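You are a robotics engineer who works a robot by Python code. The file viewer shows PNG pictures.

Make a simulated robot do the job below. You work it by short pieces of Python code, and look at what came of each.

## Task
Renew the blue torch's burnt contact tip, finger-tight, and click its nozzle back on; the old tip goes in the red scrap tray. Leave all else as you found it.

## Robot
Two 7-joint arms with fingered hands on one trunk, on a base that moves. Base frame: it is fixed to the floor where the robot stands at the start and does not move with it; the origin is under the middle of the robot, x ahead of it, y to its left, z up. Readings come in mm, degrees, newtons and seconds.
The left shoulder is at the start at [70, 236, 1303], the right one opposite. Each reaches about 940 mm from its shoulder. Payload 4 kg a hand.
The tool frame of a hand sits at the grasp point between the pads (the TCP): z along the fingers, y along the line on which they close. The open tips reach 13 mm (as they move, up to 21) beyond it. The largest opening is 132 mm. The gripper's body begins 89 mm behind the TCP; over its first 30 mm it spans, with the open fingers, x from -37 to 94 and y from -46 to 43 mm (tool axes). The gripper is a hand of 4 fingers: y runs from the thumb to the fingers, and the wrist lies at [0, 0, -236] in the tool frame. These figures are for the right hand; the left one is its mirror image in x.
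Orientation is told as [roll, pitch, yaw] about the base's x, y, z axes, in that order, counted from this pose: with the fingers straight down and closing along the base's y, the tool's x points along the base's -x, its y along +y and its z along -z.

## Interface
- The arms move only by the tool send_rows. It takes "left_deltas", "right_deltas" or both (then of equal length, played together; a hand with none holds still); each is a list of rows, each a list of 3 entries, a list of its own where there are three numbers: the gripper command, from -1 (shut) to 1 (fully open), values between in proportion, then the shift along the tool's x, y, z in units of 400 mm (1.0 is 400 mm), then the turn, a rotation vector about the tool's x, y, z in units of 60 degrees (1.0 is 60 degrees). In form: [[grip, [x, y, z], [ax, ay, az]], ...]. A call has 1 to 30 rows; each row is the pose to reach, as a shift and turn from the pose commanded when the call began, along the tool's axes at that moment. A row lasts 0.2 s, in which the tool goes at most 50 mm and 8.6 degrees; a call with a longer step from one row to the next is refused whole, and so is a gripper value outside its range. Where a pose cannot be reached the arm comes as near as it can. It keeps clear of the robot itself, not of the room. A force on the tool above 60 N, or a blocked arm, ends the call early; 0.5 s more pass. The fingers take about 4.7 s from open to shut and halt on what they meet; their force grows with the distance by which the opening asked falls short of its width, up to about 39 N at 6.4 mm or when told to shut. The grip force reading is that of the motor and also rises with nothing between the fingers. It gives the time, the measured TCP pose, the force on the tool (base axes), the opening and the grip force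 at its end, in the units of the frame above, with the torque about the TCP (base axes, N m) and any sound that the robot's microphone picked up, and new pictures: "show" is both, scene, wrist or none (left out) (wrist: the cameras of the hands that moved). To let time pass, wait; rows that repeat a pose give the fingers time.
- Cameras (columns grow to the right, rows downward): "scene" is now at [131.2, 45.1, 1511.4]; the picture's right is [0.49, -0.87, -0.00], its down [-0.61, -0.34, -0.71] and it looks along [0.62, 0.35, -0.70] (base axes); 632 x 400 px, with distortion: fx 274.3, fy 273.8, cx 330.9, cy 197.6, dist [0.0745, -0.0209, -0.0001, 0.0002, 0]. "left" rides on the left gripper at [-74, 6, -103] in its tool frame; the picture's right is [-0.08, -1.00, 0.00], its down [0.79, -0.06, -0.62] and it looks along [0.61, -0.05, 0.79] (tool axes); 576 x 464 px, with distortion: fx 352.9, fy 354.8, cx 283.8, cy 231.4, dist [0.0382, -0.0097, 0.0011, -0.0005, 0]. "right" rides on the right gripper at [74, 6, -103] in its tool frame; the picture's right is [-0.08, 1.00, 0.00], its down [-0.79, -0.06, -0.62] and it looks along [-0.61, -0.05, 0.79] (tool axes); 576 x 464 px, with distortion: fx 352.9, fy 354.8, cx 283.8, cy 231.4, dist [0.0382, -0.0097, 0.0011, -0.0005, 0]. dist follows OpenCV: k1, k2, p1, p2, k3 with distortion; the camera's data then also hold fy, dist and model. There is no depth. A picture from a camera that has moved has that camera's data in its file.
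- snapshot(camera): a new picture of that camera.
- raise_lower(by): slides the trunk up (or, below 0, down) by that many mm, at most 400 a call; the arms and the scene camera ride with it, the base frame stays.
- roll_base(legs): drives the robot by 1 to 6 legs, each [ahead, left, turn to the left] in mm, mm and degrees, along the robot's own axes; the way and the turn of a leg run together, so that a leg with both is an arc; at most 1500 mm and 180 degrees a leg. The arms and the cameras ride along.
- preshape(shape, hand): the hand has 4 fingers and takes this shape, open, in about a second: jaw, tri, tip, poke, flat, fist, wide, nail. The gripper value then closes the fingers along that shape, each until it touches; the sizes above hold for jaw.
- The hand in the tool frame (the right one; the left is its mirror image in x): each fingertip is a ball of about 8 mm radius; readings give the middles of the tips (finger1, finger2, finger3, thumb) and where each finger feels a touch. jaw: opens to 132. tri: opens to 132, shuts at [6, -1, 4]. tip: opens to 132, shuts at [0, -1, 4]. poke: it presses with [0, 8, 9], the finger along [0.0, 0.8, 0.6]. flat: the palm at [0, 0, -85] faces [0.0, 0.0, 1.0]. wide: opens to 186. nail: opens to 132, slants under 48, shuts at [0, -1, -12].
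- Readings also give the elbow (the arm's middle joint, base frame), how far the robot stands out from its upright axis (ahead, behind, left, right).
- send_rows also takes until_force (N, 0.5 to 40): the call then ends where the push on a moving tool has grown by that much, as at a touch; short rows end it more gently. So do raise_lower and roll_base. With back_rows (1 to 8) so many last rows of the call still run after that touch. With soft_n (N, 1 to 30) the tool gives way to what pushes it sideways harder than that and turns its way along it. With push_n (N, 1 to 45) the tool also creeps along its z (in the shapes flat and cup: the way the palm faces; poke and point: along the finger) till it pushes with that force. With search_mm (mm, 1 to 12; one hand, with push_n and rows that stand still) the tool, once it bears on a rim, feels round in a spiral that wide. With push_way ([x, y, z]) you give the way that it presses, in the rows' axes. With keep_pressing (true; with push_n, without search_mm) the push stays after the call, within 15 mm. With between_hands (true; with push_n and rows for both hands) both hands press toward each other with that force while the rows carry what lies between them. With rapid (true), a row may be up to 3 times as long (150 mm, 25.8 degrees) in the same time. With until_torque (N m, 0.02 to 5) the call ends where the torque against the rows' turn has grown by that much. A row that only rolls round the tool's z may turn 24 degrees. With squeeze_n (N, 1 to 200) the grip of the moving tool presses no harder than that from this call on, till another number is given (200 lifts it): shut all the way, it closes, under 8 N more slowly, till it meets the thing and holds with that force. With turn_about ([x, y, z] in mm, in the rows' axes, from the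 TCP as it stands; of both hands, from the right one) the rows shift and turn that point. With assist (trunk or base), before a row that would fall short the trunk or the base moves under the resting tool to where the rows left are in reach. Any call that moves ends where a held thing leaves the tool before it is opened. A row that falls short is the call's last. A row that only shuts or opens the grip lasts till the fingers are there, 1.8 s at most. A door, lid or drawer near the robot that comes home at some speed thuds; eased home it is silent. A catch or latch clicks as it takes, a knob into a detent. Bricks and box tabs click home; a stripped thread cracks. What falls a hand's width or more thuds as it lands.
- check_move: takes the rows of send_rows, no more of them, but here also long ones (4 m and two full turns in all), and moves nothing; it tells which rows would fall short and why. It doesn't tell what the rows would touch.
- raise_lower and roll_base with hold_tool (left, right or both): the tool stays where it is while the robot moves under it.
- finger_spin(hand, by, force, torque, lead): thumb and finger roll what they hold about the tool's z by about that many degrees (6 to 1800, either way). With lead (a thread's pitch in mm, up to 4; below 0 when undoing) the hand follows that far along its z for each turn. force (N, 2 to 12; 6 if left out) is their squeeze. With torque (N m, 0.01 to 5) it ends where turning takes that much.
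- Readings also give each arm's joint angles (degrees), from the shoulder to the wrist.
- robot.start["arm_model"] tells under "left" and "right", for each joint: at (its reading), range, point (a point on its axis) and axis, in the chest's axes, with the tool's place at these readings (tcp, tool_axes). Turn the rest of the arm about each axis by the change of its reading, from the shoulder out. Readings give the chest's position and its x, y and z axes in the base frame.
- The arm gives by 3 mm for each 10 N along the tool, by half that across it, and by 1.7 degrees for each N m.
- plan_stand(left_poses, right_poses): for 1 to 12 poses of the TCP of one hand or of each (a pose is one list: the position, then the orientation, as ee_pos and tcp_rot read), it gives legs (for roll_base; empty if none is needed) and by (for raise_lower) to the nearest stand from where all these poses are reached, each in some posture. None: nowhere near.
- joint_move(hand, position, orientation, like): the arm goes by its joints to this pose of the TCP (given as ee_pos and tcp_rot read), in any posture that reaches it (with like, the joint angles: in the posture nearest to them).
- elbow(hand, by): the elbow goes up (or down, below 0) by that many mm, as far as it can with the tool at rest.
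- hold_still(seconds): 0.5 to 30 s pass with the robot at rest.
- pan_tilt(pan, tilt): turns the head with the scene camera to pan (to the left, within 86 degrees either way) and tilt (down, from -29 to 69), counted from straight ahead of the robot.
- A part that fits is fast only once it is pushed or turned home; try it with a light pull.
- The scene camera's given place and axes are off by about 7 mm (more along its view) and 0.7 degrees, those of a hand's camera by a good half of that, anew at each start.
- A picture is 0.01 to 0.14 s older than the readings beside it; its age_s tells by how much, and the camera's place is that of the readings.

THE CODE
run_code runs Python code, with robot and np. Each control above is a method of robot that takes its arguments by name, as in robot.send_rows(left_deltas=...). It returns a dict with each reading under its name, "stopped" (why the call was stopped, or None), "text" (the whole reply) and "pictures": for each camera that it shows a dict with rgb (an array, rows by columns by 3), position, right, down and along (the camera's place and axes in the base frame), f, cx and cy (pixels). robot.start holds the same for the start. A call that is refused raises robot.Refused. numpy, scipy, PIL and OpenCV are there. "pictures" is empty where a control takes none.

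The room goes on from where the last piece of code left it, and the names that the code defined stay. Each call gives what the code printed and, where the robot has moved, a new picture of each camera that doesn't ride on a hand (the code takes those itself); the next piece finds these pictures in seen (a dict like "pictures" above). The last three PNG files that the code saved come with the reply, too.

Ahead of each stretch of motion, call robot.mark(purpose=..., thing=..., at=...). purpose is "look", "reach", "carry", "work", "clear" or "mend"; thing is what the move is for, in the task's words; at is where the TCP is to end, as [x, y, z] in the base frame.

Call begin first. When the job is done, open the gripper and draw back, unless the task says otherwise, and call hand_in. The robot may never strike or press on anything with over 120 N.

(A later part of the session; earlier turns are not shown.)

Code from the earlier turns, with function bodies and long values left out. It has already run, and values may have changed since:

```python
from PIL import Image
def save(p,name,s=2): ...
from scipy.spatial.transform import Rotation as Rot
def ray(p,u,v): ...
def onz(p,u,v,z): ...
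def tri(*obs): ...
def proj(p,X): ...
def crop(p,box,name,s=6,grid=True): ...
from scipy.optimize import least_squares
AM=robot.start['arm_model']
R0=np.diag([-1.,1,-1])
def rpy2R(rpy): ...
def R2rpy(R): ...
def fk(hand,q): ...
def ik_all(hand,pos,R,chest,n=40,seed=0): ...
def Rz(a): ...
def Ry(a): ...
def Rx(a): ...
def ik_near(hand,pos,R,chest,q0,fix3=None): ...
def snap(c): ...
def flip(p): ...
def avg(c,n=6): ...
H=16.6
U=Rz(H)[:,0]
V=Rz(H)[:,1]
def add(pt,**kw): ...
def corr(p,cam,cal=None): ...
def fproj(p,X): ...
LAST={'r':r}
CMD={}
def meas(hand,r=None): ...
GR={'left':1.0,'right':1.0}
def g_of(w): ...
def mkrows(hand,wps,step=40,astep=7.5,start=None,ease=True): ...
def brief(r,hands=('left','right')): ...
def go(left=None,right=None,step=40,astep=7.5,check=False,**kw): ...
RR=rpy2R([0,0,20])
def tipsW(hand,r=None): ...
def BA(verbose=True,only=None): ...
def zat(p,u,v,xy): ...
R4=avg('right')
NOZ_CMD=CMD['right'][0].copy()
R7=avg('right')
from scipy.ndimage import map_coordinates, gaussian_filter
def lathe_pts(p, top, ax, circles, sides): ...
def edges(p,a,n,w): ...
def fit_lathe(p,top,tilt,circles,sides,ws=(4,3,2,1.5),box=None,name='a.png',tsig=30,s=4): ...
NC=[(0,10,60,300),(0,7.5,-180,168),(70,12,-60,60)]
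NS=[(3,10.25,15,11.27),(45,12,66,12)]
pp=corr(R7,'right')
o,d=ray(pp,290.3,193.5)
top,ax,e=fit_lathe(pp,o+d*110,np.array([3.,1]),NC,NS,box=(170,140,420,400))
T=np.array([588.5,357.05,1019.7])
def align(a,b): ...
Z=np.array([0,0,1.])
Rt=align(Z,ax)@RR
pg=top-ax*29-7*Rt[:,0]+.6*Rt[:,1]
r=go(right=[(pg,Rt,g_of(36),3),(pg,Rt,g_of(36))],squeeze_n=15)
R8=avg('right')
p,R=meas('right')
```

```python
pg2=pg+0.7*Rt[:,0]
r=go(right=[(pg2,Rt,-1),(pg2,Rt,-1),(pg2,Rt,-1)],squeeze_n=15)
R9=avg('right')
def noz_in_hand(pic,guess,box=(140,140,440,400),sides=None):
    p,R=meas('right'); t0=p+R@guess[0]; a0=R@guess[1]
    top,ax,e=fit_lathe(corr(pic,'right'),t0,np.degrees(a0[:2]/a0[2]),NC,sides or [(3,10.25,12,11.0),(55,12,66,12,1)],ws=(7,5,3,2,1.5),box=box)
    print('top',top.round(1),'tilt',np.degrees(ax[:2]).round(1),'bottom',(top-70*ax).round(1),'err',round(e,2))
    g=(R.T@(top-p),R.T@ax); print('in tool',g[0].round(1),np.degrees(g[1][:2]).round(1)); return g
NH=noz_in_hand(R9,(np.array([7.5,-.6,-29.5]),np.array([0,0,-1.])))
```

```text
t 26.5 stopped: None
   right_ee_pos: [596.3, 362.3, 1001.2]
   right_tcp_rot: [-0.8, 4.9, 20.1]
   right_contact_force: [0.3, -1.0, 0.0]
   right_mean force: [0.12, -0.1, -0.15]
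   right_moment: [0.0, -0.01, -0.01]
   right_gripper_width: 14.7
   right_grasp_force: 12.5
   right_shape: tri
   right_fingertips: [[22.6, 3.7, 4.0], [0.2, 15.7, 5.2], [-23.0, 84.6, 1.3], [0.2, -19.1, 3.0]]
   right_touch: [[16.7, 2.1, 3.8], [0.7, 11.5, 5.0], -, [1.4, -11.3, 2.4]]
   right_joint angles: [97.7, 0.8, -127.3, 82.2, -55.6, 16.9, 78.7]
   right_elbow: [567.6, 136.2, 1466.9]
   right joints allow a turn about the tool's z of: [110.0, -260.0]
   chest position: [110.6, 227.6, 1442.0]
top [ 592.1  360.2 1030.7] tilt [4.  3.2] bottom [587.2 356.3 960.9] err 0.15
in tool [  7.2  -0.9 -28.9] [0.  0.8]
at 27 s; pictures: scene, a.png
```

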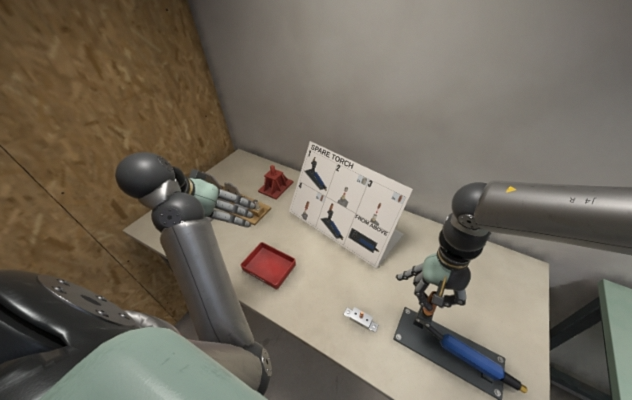

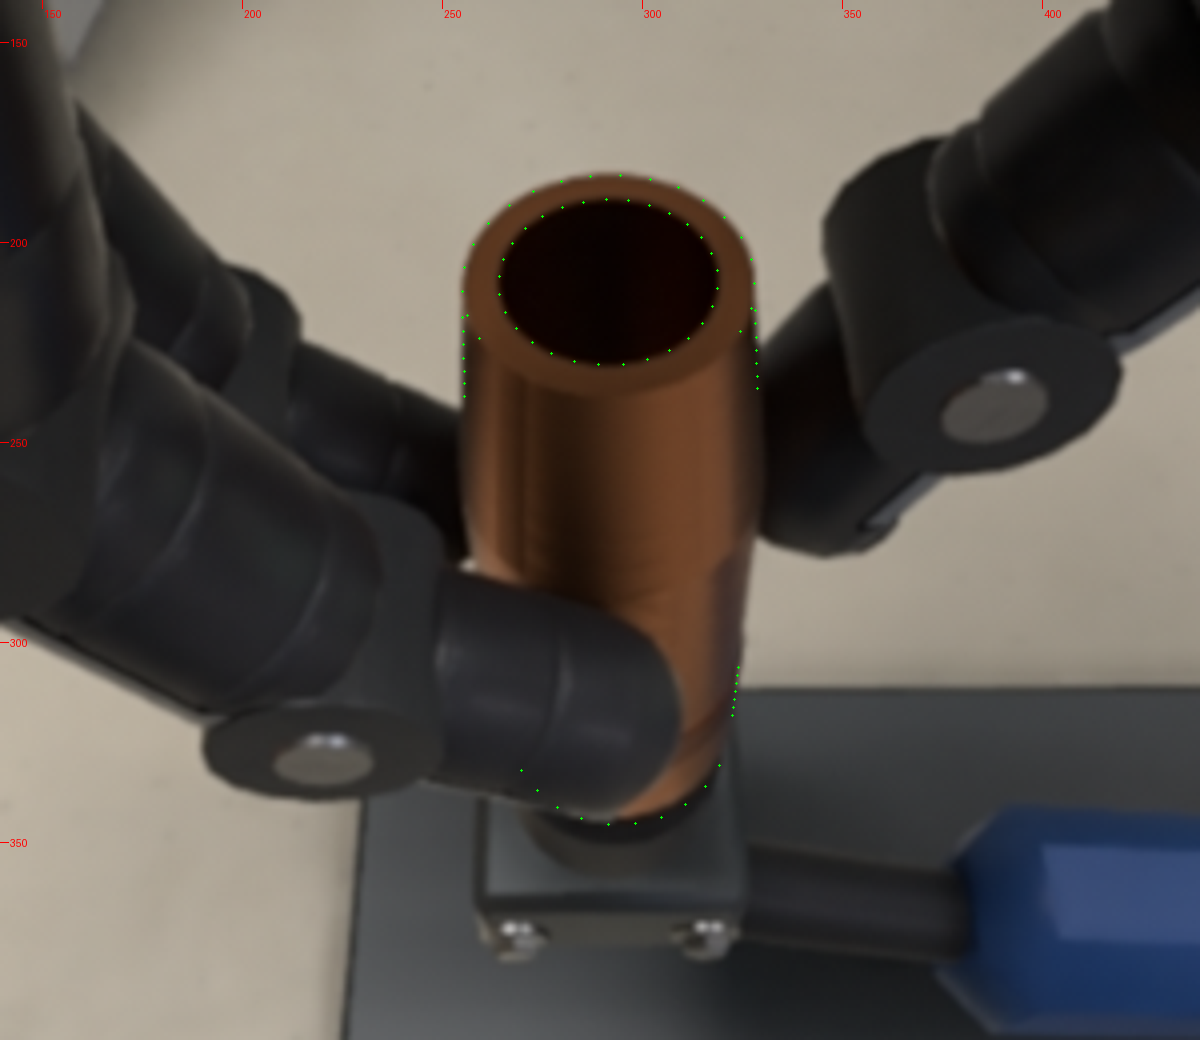

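```python
pu=np.r_[T[:2],0]-7.2*RR[:,0]+1.3*RR[:,1]
PARK=np.r_[T[:2],1055]-235*V-15*U; RP=rpy2R([0,0,100])
robot.mark(purpose='carry',thing='nozzle of the blue torch',at=PARK.tolist())
r=go(right=[(pu+1006*Z,RR,-1,2.5),(pu+1030*Z,RR,-1,5),(pu+1082*Z,RR,-1,13)],astep=2.5)
R10=avg('right');NH=noz_in_hand(R10,NH,box=(140,140,440,440))
S4=avg('scene');crop(S4,(380,240,490,345),'b.png',9)
```

```text
t 29.4 stopped: None
   right_ee_pos: [595.7, 360.5, 1083.0]
   right_tcp_rot: [-0.2, 0.2, 20.1]
   right_contact_force: [-0.4, 0.1, -1.6]
   right_moment: [0.03, -0.04, 0.01]
   right_gripper_width: 13.5
   right_grasp_force: 14.9
   right_shape: tri
   right_fingertips: [[22.6, 3.7, 4.0], [0.0, 15.6, 4.9], [-22.8, 86.9, -0.8], [-0.1, -18.0, 3.3]]
   right_touch: [[16.3, 0.9, 2.7], [0.7, 10.3, 5.3], -, [1.5, -11.9, 3.1]]
   right_joint angles: [107.0, 5.7, -121.9, 94.1, -58.9, 14.9, 84.0]
   right_elbow: [566.6, 105.9, 1527.9]
   right joints allow a turn about the tool's z of: [100.0, -270.0]
   chest position: [110.5, 227.2, 1442.1]
top [ 588.6  359.  1110.4] tilt [-1.   1.9] bottom [ 589.8  356.7 1040.5] err 0.13
in tool [  7.3   0.9 -27.4] [0.5 1.9]
at 29 s; pictures: scene, a.png, b.png
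```

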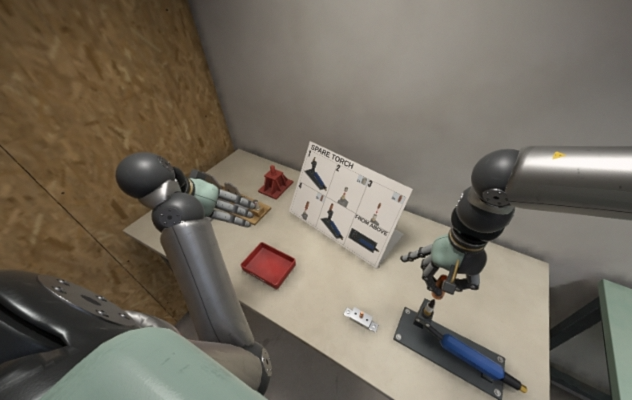

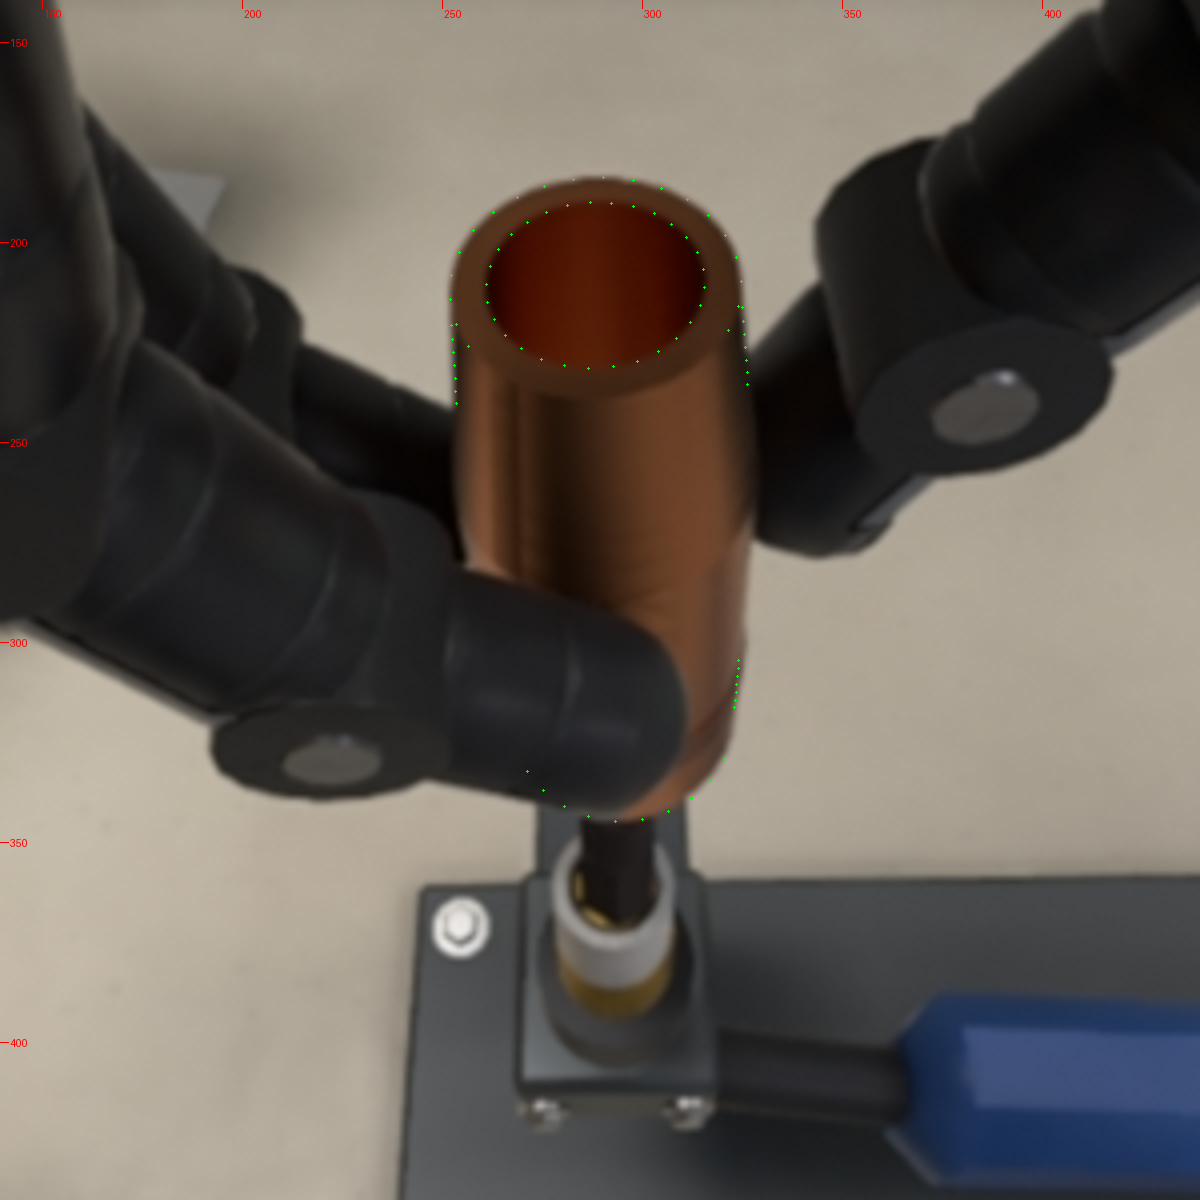

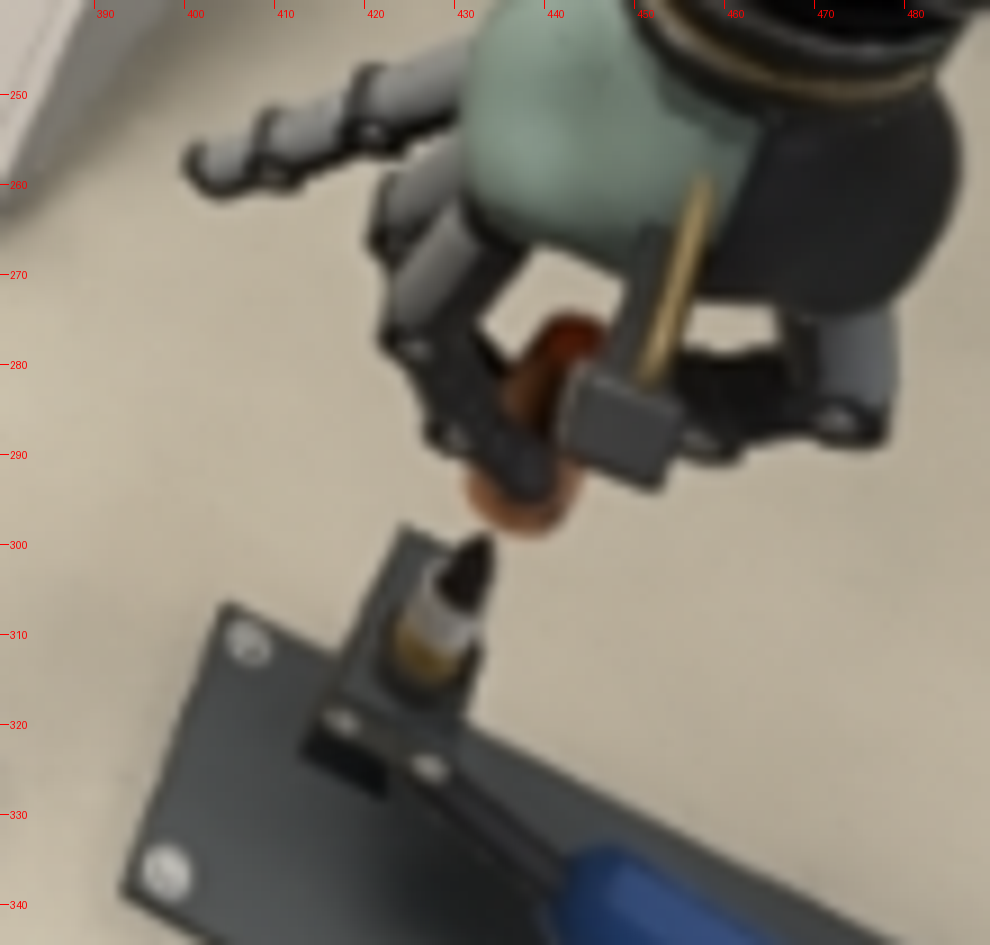

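```python
RL=rpy2R([0,0,190])
go(right=[(PARK+[0,0,25],RP,-1)],check=True)
go(left=[(np.r_[T[:2],1065],RL,g_of(40))],check=True)
chp=np.array(LAST['r']['chest position']);Rc=np.array(LAST['r']['chest axes']).T
def ikW(hand,pos,R,q0,q3=None): return ik_near(hand,Rc.T@(np.array(pos)-chp),Rc.T@R,np.zeros(3),q0,q3)
qa=np.array(LAST['r']['left_joint angles']);qb=ikW('left',np.r_[T[:2],1080],RL,[87,25,-110,105,-70,-5,60],-115);print(qa,qb)
for t in np.linspace(0,1,9):
    q=qa+(qb[0]-qa)*t; a,b,c=fk('left',q); print(q.round(),(Rc@a+chp).round(),(Rc@b[:,2]).round(2),(Rc@c[3]+chp).round())
```

```text
11 every row is in reach
right fingertips at the last pose, as now bent (base frame): [[643.0, 105.0, 1076.0], [626.0, 125.0, 1073.0], [552.0, 135.0, 1080.0], [659.0, 131.0, 1076.0]]
14 left hand would fall short: row 4, 5, 6, 7, 8, 9, 10, 11, 12, 13, 14 (row 4: joint 6 at its end (1 is at the shoulder); short by 4.0 mm and 1.0 degrees; the last pose is in reach with the trunk moved by -450.0 mm; with assist the robot looks for a place from which the rows are in reach)
left fingertips at the last pose, as now bent (base frame): [[578.0, 281.0, 1059.0], [601.0, 285.0, 1059.0], [624.0, 289.0, 1059.0], [575.0, 433.0, 1060.0]]
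[  12.    -2.6   50.   132.3   14.7 -113.7 -137.3] (array([ 102.,    6., -115.,   92.,  -66.,   11.,   80.]), np.float64(0.0), array([410., 240.,  60.]))
[  12.   -3.   50.  132.   15. -114. -137.] [ 342.  833. 1138.] [ 0.42  0.27 -0.87] [ 194.  504. 1106.]
[  23.   -2.   29.  127.    5.  -98. -110.] [ 531.  818. 1259.] [ 0.65  0.41 -0.64] [ 262.  522. 1134.]
[ 34.  -0.   9. 122.  -5. -83. -83.] [ 682.  705. 1423.] [ 0.9   0.35 -0.28] [ 321.  535. 1174.]
[ 46.   1. -12. 117. -16. -67. -56.] [ 751.  500. 1559.] [1.   0.03 0.06] [ 368.  544. 1222.]
[ 57.   2. -32. 112. -26. -51. -29.] [ 736.  266. 1590.] [ 0.89 -0.42  0.17] [ 403.  550. 1275.]
[ 68.   3. -53. 107. -36. -36.  -1.] [ 676.   91. 1493.] [ 0.66 -0.75 -0.06] [ 427.  555. 1331.]
[ 80.   4. -74. 102. -46. -20.  26.] [ 623.   51. 1314.] [ 0.41 -0.77 -0.49] [ 440.  561. 1388.]
[ 91.   5. -94.  97. -56.  -5.  53.] [ 600.  158. 1151.] [ 0.2  -0.46 -0.87] [ 443.  567. 1445.]
[ 102.    6. -115.   92.  -66.   11.   80.] [ 589.  360. 1082.] [ 0.  0. -1.] [ 435.  575. 1502.]
at 29 s; pictures: scene
```

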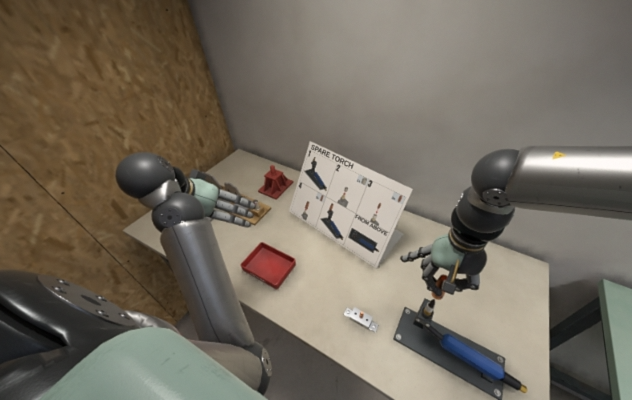

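```python
def ori(fwd,right,yaw=0):
    # hand leaning: fingers point forward by fwd deg and to the robot's right by right deg
    return Rz(H)@Rx(-right)@Ry(-fwd)@Rz(180+yaw)@R0
def uv(u,v,z): return u*U+v*V+z*Z
print(T@U,T@V,ori(0,30)[:,2])
end=(np.r_[T[:2],1060],RL,g_of(40))
for z in (960,1040):
  for fwd,rt,yaw in ((30,0,0),(30,30,0),(10,40,0),(45,20,0),(30,30,30),(50,0,20),(30,-20,0)):
    rows,_,_=mkrows('left',[(uv(640,340,z),ori(fwd,rt,yaw),g_of(40)),(uv(665,220,1060),ori(fwd/2,rt/2,yaw/2-3),g_of(40)),end],45,8.4)
    print(z,fwd,rt,yaw,len(rows),robot.check_move(left_deltas=rows)['text'].split('\n')[0][:170])
```

```text
665.9778666546767 174.0414709949489 [ 0.14284418 -0.47916129 -0.8660254 ]
960 30 0 0 16 left hand would fall short: row 15, 16 (row 15: the arm would meet the other arm; short by 24.0 mm and 8.0 degrees; the last pose is in reach with the trunk moved by -450
960 30 30 0 17 left hand would fall short: row 5, 8, 9, 10, 11, 16, 17 (row 5: the arm would meet the robot's body; short by 22.0 mm and 2.0 degrees; the last pose is in reach with the 
960 10 40 0 17 left hand would fall short: row 2, 3, 4, 5, 6, 7, 8, 9, 10, 11, 12, 13, 14, 15, 16, 17 (row 2: the arm would meet the robot's body; short by 16.0 mm and 2.0 degrees; the 
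960 45 20 0 17 left hand would fall short: row 4, 6, 7, 8, 9, 10, 11, 12, 16, 17 (row 4: the arm would meet the robot's body; short by 29.0 mm and 2.0 degrees; the last pose is in reach
960 30 30 30 18 left hand would fall short: row 6, 8, 9, 10, 11, 16, 17, 18 (row 6: the arm would meet the robot's body; short by 10.0 mm and 1.0 degrees; the last pose is in reach with 
960 50 0 20 18 left hand would fall short: row 4, 5, 6, 7, 8, 9, 10, 11, 12, 16, 17, 18 (row 4: the arm would meet the robot's body; short by 40.0 mm and 2.0 degrees; the last pose is i
960 30 -20 0 17 left hand would fall short: row 13, 14, 15, 16, 17 (row 13: the arm would meet the other arm; short by 39.0 mm and 4.0 degrees; the last pose is in reach with the trunk m
1040 30 0 0 14 left hand would fall short: row 13, 14 (row 13: the arm would meet the other arm; short by 24.0 mm and 8.0 degrees; the last pose is in reach with the trunk moved by -450
1040 30 30 0 15 left hand would fall short: row 9, 14, 15 (row 9: the arm would meet the robot's body; short by 41.0 mm and 4.0 degrees; the last pose is in reach with the trunk moved by
1040 10 40 0 15 left hand would fall short: row 1, 2, 3, 4, 5, 6, 7, 8, 9, 10, 11, 12, 13, 14, 15 (row 1: joint 6 at its end (1 is at the shoulder); short by 10.0 mm and 2.0 degrees; the
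1040 45 20 0 16 left hand would fall short: row 5, 7, 8, 9, 10, 15, 16 (row 5: the arm would meet the robot's body; short by 43.0 mm and 3.0 degrees; the last pose is in reach with the t
1040 30 30 30 17 left hand would fall short: row 8, 9, 15, 16, 17 (row 8: the arm would meet the robot's body; short by 9.0 mm and 1.0 degrees; the last pose is in reach with the trunk mo
1040 50 0 20 17 left hand would fall short: row 5, 6, 7, 8, 9, 10, 15, 16, 17 (row 5: the arm would meet the robot's body; short by 10.0 mm and 1.0 degrees; the last pose is in reach wit
1040 30 -20 0 15 left hand would fall short: row 12, 13, 14, 15 (row 12: the arm would meet the other arm; short by 41.0 mm and 6.0 degrees; the last pose is in reach with the trunk moved
at 29 s; pictures: scene
```

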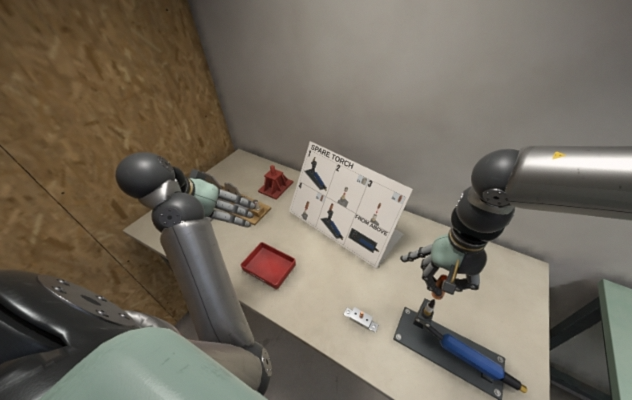

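```python
robot.mark(purpose='carry',thing='nozzle of the blue torch',at=PARK.tolist())
pa=CMD['right'][0]
mid=pa+(PARK-pa)*.3; mid[2]=1082
r=go(right=[(mid,rpy2R([0,0,44]),-1),(PARK,RP,-1)],astep=8.2)
R11=avg('right');NH=noz_in_hand(R11,NH,box=None);save(R11,'right.png')
def plan_joint(hand,qa,pend,Rend,qend0,nseg,zmin=1030):
    rg=np.array(AM[hand]['range']); pa=Rc@fk(hand,qa)[0]+chp; dirv=(pend-pa)/np.linalg.norm(pend-pa); Ln=np.linalg.norm(pend-pa)
    def f(x):
        Q=np.vstack([qa,x.reshape(-1,7)]); e=[]
        for i in range(nseg):
            for t in (.25,.5,.75,1):
                a=Rc@fk(hand,Q[i]+(Q[i+1]-Q[i])*t)[0]+chp; s=np.clip((a-pa)@dirv,0,Ln); e+=list((a-pa-s*dirv)*.5)+[3*max(0,zmin-a[2])]
            e+=list((Q[i+1]-Q[i])*.4)
        a,b,_=fk(hand,Q[-1]); e+=list(10*(Rc@a+chp-pend))+list(3000*Rot.from_matrix(Rc@b@Rend.T).as_rotvec())+[5*(Q[-1][2]-qend0[2])]
        return np.array(e)
    x0=np.ravel([qa+(qend0-qa)*(i+1)/nseg for i in range(nseg)])
    s=least_squares(f,x0,bounds=(np.tile(rg[:,0]+2,nseg),np.tile(rg[:,1]-2,nseg)),max_nfev=40)
    Q=np.vstack([qa,s.x.reshape(-1,7)])
    for i in range(nseg):
        for t in (.25,.5,.75,1):
            q=Q[i]+(Q[i+1]-Q[i])*t;a,b,c=fk(hand,q);a=Rc@a+chp;print(q.round(),np.round([a@U,a@V,a[2]]),b[:,2].round(2),c[3].round())
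        print()
    return Q
qa=np.array(LAST['r']['left_joint angles'])
pe=uv(655,260,1080); qb=ikW('left',pe,RL,[87,25,-110,105,-70,-5,60],-110)[0]
Q=plan_joint('left',qa,pe,RL,qb,2)
```

```text
t 31.9 stopped: None
   right_ee_pos: [642.2, 126.5, 1052.6]
   right_tcp_rot: [0.2, -0.2, 100.0]
   right_contact_force: [0.4, 0.0, -1.3]
   right_moment: [0.0, 0.01, 0.01]
   right_gripper_width: 13.0
   right_grasp_force: 15.4
   right_shape: tri
   right_fingertips: [[22.6, 3.7, 4.0], [0.0, 15.6, 4.9], [-22.8, 86.9, -0.8], [0.4, -18.7, 2.9]]
   right_touch: [[17.3, 1.4, 4.1], [0.4, 11.4, 4.6], -, [2.3, -12.2, 3.7]]
   right_joint angles: [105.5, 42.4, -125.8, 109.5, -62.5, 2.8, -19.5]
   right_elbow: [559.1, -113.1, 1496.0]
   right joints allow a turn about the tool's z of: [190.0, -150.0]
   chest position: [109.5, 225.5, 1440.7]
top [ 643.3  119.1 1082.6] tilt [-0.5 -2.2] bottom [ 643.9  121.8 1012.7] err 0.39
in tool [  7.4   0.3 -30. ] [1.9 1.1]
[   5.    9.   37.  133.   -9. -113. -111.] [ 578.  708. 1166.] [ 0.32  0.4  -0.86] [ 123.  305. -336.]
[  -2.   20.   24.  134.  -34. -113.  -85.] [ 589.  694. 1174.] [ 0.26  0.65 -0.71] [  87.  364. -322.]
[  -8.   31.   12.  136.  -58. -113.  -58.] [ 590.  666. 1156.] [ 0.36  0.78 -0.51] [  54.  419. -295.]
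[ -15.   42.   -1.  137.  -82. -113.  -32.] [ 568.  635. 1115.] [ 0.55  0.73 -0.4 ] [  29.  467. -256.]

[ 12.  37. -27. 128. -80. -84.  -6.] [ 667.  416. 1054.] [ 0.68  0.17 -0.71] [ 155.  433. -272.]
[ 40.  32. -53. 119. -79. -56.  21.] [ 671.  232. 1057.] [ 0.5  -0.27 -0.82] [ 279.  397. -222.]
[ 68.  27. -80. 111. -77. -27.  47.] [ 639.  182. 1055.] [ 0.2  -0.28 -0.94] [ 367.  365. -116.]
[  95.   22. -106.  102.  -75.    2.   73.] [ 655.  260. 1080.] [ 0.  0. -1.] [399. 336.  24.]
at 32 s; pictures: scene, right.png
```

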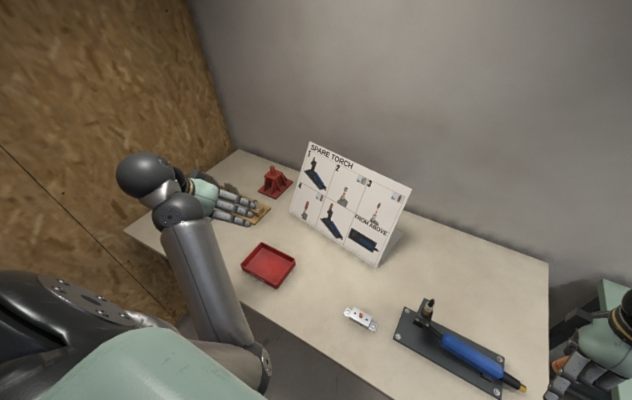

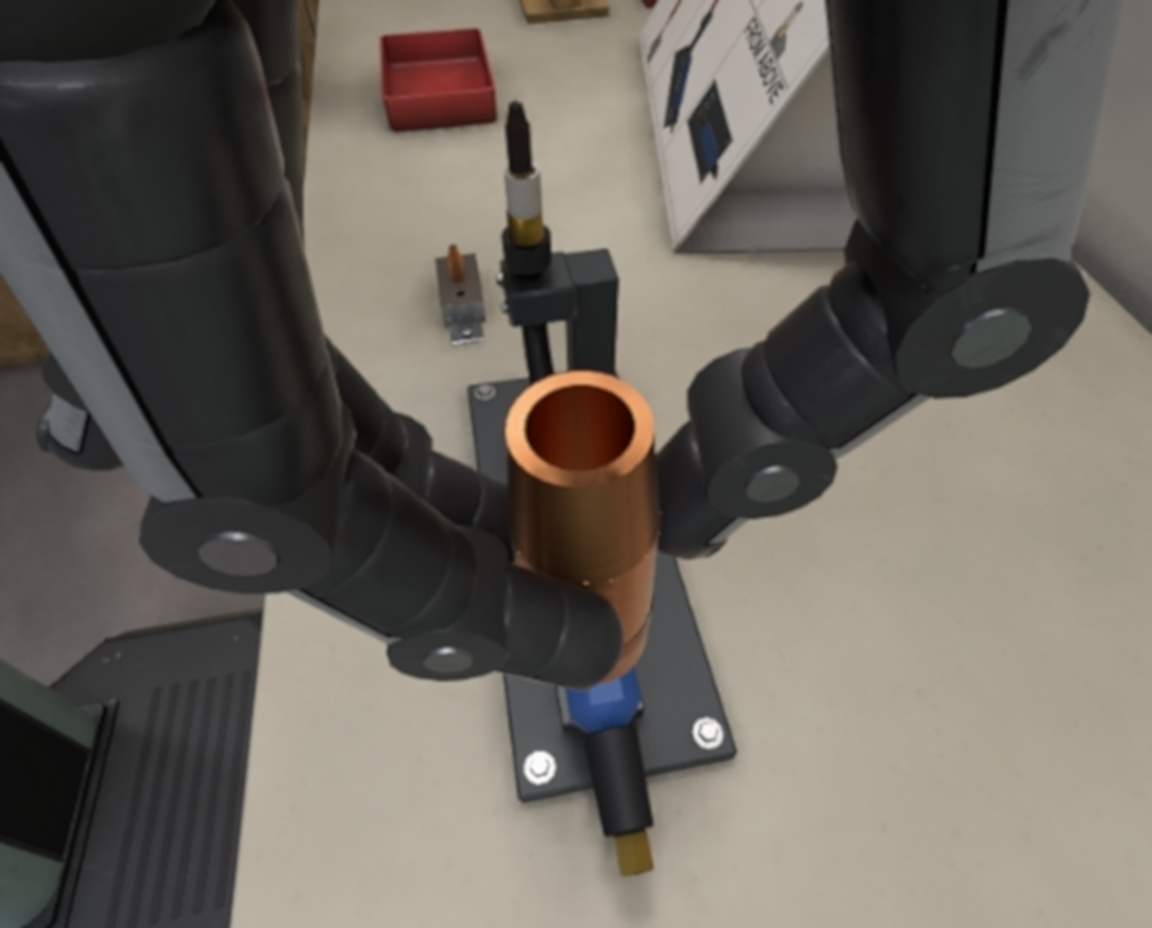

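```python
pe=uv(645,350,1085); qb=ikW('left',pe,RL,[87,25,-110,105,-70,-5,60],-115)[0]
Q=plan_joint('left',qa,pe,RL,qb,2,zmin=1060)
crop(R11,(205,40,315,205),'a.png',8)
crop(R11,(180,5,260,75),'b.png',8)
rows,_,_=mkrows('left',[(uv(640,340,1040),ori(30,0,0),g_of(40)),(uv(665,220,1060),ori(15,0,-3),g_of(40)),end],45,8.4)
print(robot.check_move(left_deltas=rows)['text'])
```

```text
[   5.   10.   38.  133.   -9. -113. -112.] [ 574.  717. 1166.] [ 0.3   0.41 -0.86] [ 122.  311. -335.]
[  -2.   22.   26.  133.  -34. -113.  -86.] [ 583.  712. 1176.] [ 0.23  0.67 -0.7 ] [  84.  375. -318.]
[  -9.   34.   14.  134.  -58. -113.  -61.] [ 585.  694. 1162.] [ 0.32  0.81 -0.48] [  52.  433. -285.]
[ -16.   46.    1.  134.  -82. -113.  -35.] [ 567.  672. 1125.] [ 0.52  0.78 -0.35] [  30.  484. -240.]

[ 13.  43. -27. 128. -80. -84.  -9.] [ 672.  468. 1065.] [ 0.69  0.26 -0.68] [ 152.  462. -248.]
[ 41.  41. -54. 122. -78. -56.  16.] [ 682.  302. 1060.] [ 0.55 -0.16 -0.82] [ 265.  442. -196.]
[ 70.  38. -82. 117. -75. -27.  42.] [ 652.  267. 1056.] [ 0.26 -0.21 -0.94] [342. 425. -93.]
[  99.   36. -110.  111.  -73.    2.   67.] [ 645.  350. 1085.] [ 0.  0. -1.] [363. 413.  39.]

left hand would fall short: row 13, 14 (row 13: joint 6 at its end (1 is at the shoulder); short by 8.0 mm and 3.0 degrees; another posture of the arm reaches the last pose; with assist the robot looks for a place from which the rows are in reach)
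left fingertips at the last pose, as now bent (base frame): [[578.0, 282.0, 1053.0], [601.0, 286.0, 1053.0], [623.0, 290.0, 1053.0], [575.0, 434.0, 1054.0]]
at 32 s; pictures: scene, a.png, b.png
```

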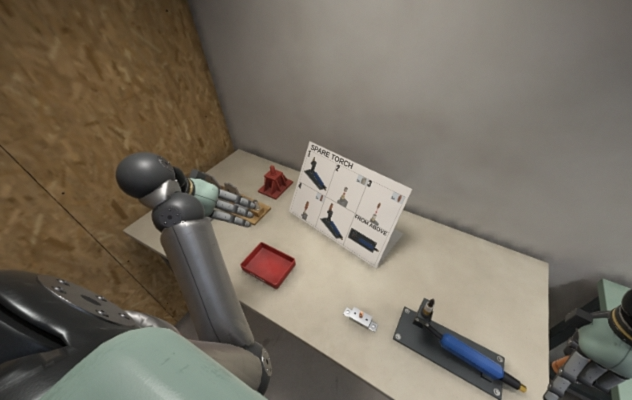

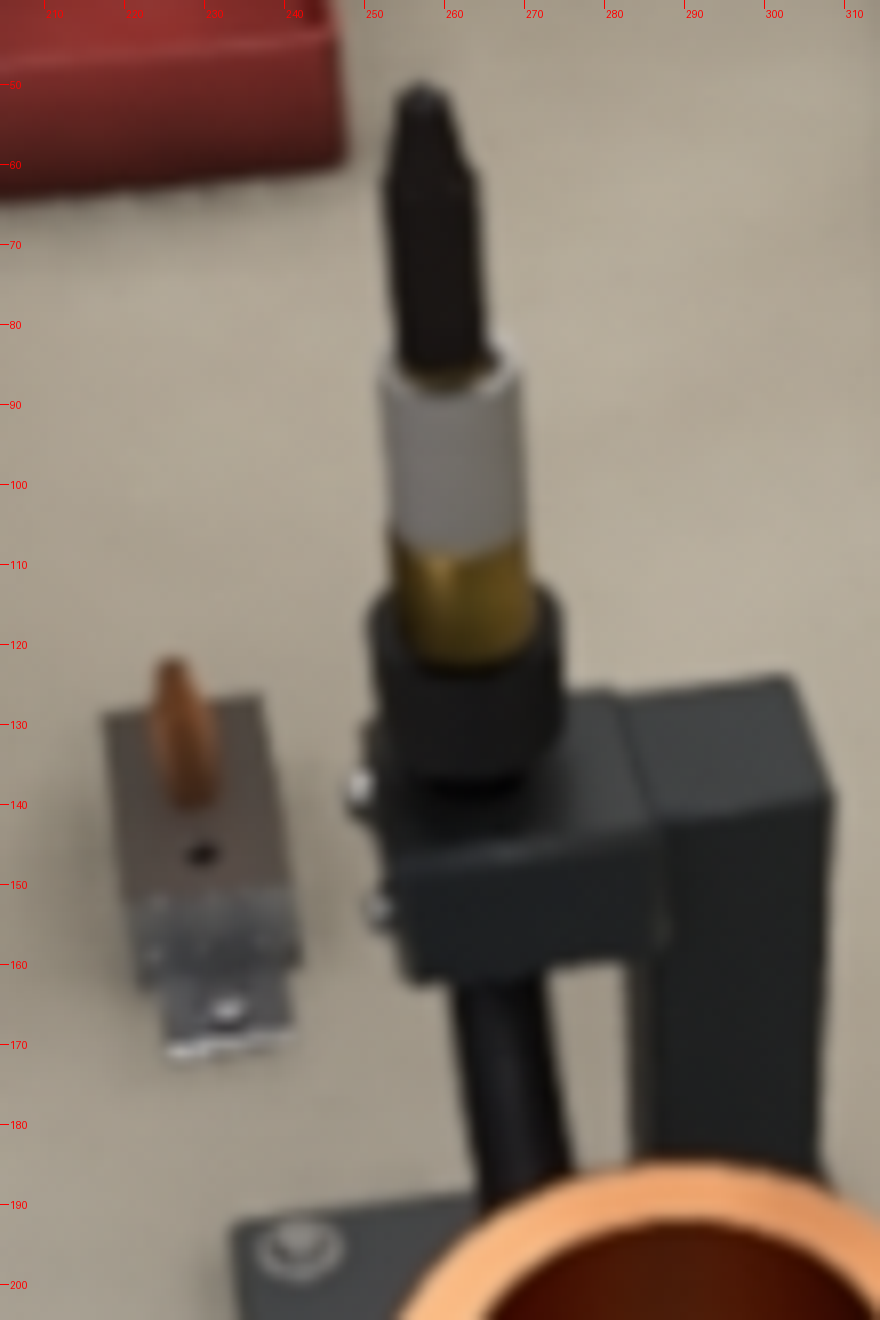

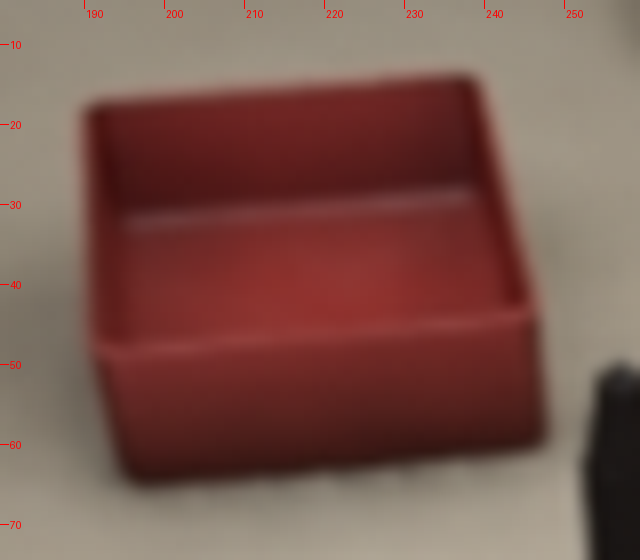

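```python
robot.mark(purpose='reach',thing='burnt contact tip',at=[T[0],T[1],1004])
Q[1][4]=-80;Q[1][5]=-111
for q in Q[1:]:
    a,b,_=fk('left',q)
    LAST['r']=r=robot.joint_move(hand='left',position=(Rc@a+chp).tolist(),orientation=R2rpy(Rc@b).tolist(),like=q.tolist())
    brief(r,('left',))
    if r['stopped']: break
if not r['stopped']:
    LAST['r']=r=robot.preshape(shape='tip',hand='left'); brief(r)
L3=avg('left');rL3=r;save(L3,'left.png')
```

```text
t 34.7 stopped: None
   left_ee_pos: [353.5, 801.7, 1118.8]
   left_tcp_rot: [-66.9, -8.5, 159.0]
   left_contact_force: [0.4, 0.1, -0.4]
   left_moment: [0.01, -0.02, -0.01]
   left_gripper_width: 131.9
   left_grasp_force: 0.0
   left_shape: jaw
   left_fingertips: [[-22.6, 74.4, 4.5], [0.3, 73.8, 5.6], [23.0, 73.2, 4.9], [0.2, -75.8, 3.8]]
   left_joint angles: [-16.7, 47.2, 0.8, 135.3, -77.2, -111.0, -35.9]
   left_elbow: [-0.3, 703.8, 1204.2]
   chest position: [109.6, 227.3, 1441.3]
t 40.3 stopped: None
   left_ee_pos: [517.1, 519.0, 1084.4]
   left_tcp_rot: [0.1, 0.2, -170.0]
   left_contact_force: [0.4, -0.4, -0.2]
   left_moment: [-0.02, 0.0, 0.0]
   left_gripper_width: 131.9
   left_grasp_force: 0.0
   left_shape: jaw
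   left_fingertips: [[-22.6, 74.4, 4.5], [0.3, 73.8, 5.6], [23.0, 73.2, 4.9], [0.2, -75.8, 3.8]]
   left_joint angles: [100.9, 35.6, -112.4, 111.8, -71.7, 2.1, 68.4]
   left_elbow: [340.6, 727.4, 1489.0]
   chest position: [111.4, 226.2, 1442.5]
t 41.2 stopped: None
   left_ee_pos: [517.1, 519.0, 1084.4]
   left_tcp_rot: [0.1, 0.2, -170.0]
   left_contact_force: [-0.5, -0.9, 0.9]
   left_moment: [-0.02, -0.01, 0.03]
   left_gripper_width: 131.9
   left_grasp_force: 0.1
   left_shape: tip
   left_fingertips: [[-23.0, 93.5, -5.1], [0.3, 73.8, 5.6], [23.7, 94.1, -5.2], [-0.1, -76.2, 2.9]]
   left_joint angles: [100.9, 35.6, -112.4, 111.8, -71.7, 2.1, 68.4]
   left_elbow: [339.9, 726.6, 1485.3]
   right_ee_pos: [642.5, 127.7, 1054.7]
   right_tcp_rot: [0.0, 0.2, 99.9]
   right_contact_force: [0.3, 0.5, -1.3]
   right_moment: [0.0, 0.01, 0.01]
   right_gripper_width: 12.8
   right_grasp_force: 15.3
   right_shape: tri
   right_fingertips: [[22.6, 3.7, 4.0], [0.0, 15.8, 5.0], [-22.8, 86.9, -0.8], [-0.1, -18.7, 2.8]]
   right_touch: [[16.4, 1.8, 4.0], [0.2, 9.9, 4.5], -, [2.3, -11.9, 3.2]]
   right_joint angles: [105.6, 42.3, -125.7, 109.8, -62.8, 2.3, -19.1]
   right_elbow: [557.4, -110.5, 1498.6]
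   chest position: [111.4, 226.3, 1442.6]
at 41 s; pictures: scene, left.png
```

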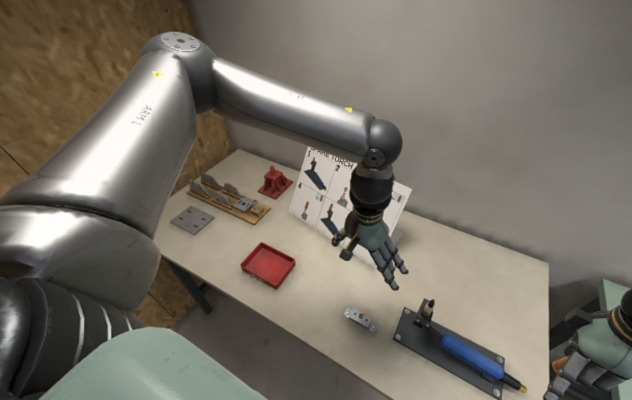

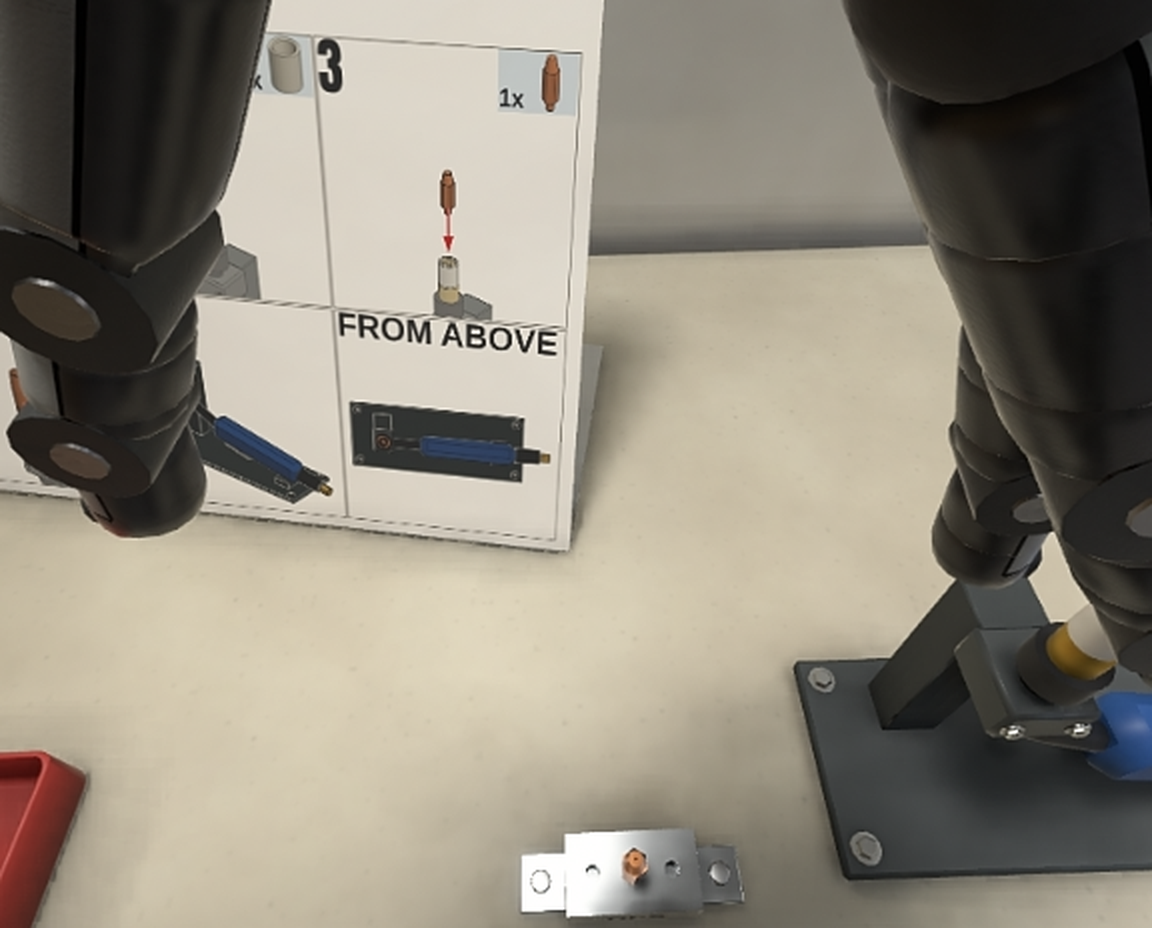

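```python
R12=avg('right')
r=go(left=[(np.r_[T[:2],1058]+25*V,RL,g_of(30),30),(np.r_[T[:2],1045],RL,g_of(30),14)])
import time
time.sleep(2)
L4=avg('left');R13=avg('right')
crop(L3,(245,320,565,464),'a.png',4)
crop(L4,(190,220,390,420),'b.png',6)
crop(L3,(200,20,300,165),'c.png',7)
```

```text
t 44.2 stopped: None
   left_ee_pos: [590.3, 357.8, 1045.5]
   left_tcp_rot: [-0.1, -0.2, -169.9]
   left_contact_force: [-0.1, -0.1, -0.1]
   left_moment: [-0.01, 0.0, -0.02]
   left_gripper_width: 30.7
   left_grasp_force: 0.1
   left_shape: tip
   left_fingertips: [[-22.9, 101.3, -12.4], [0.5, 22.7, 5.3], [22.8, 100.9, -11.6], [-0.1, -24.6, 4.4]]
   left_joint angles: [95.8, 6.2, -112.8, 89.8, -67.9, 5.8, 77.2]
   left_elbow: [439.3, 577.0, 1465.6]
   left joints allow a turn about the tool's z of: [270.0, -100.0]
   chest position: [112.3, 225.2, 1440.3]
at 44 s; pictures: scene, a.png, b.png, c.png
```

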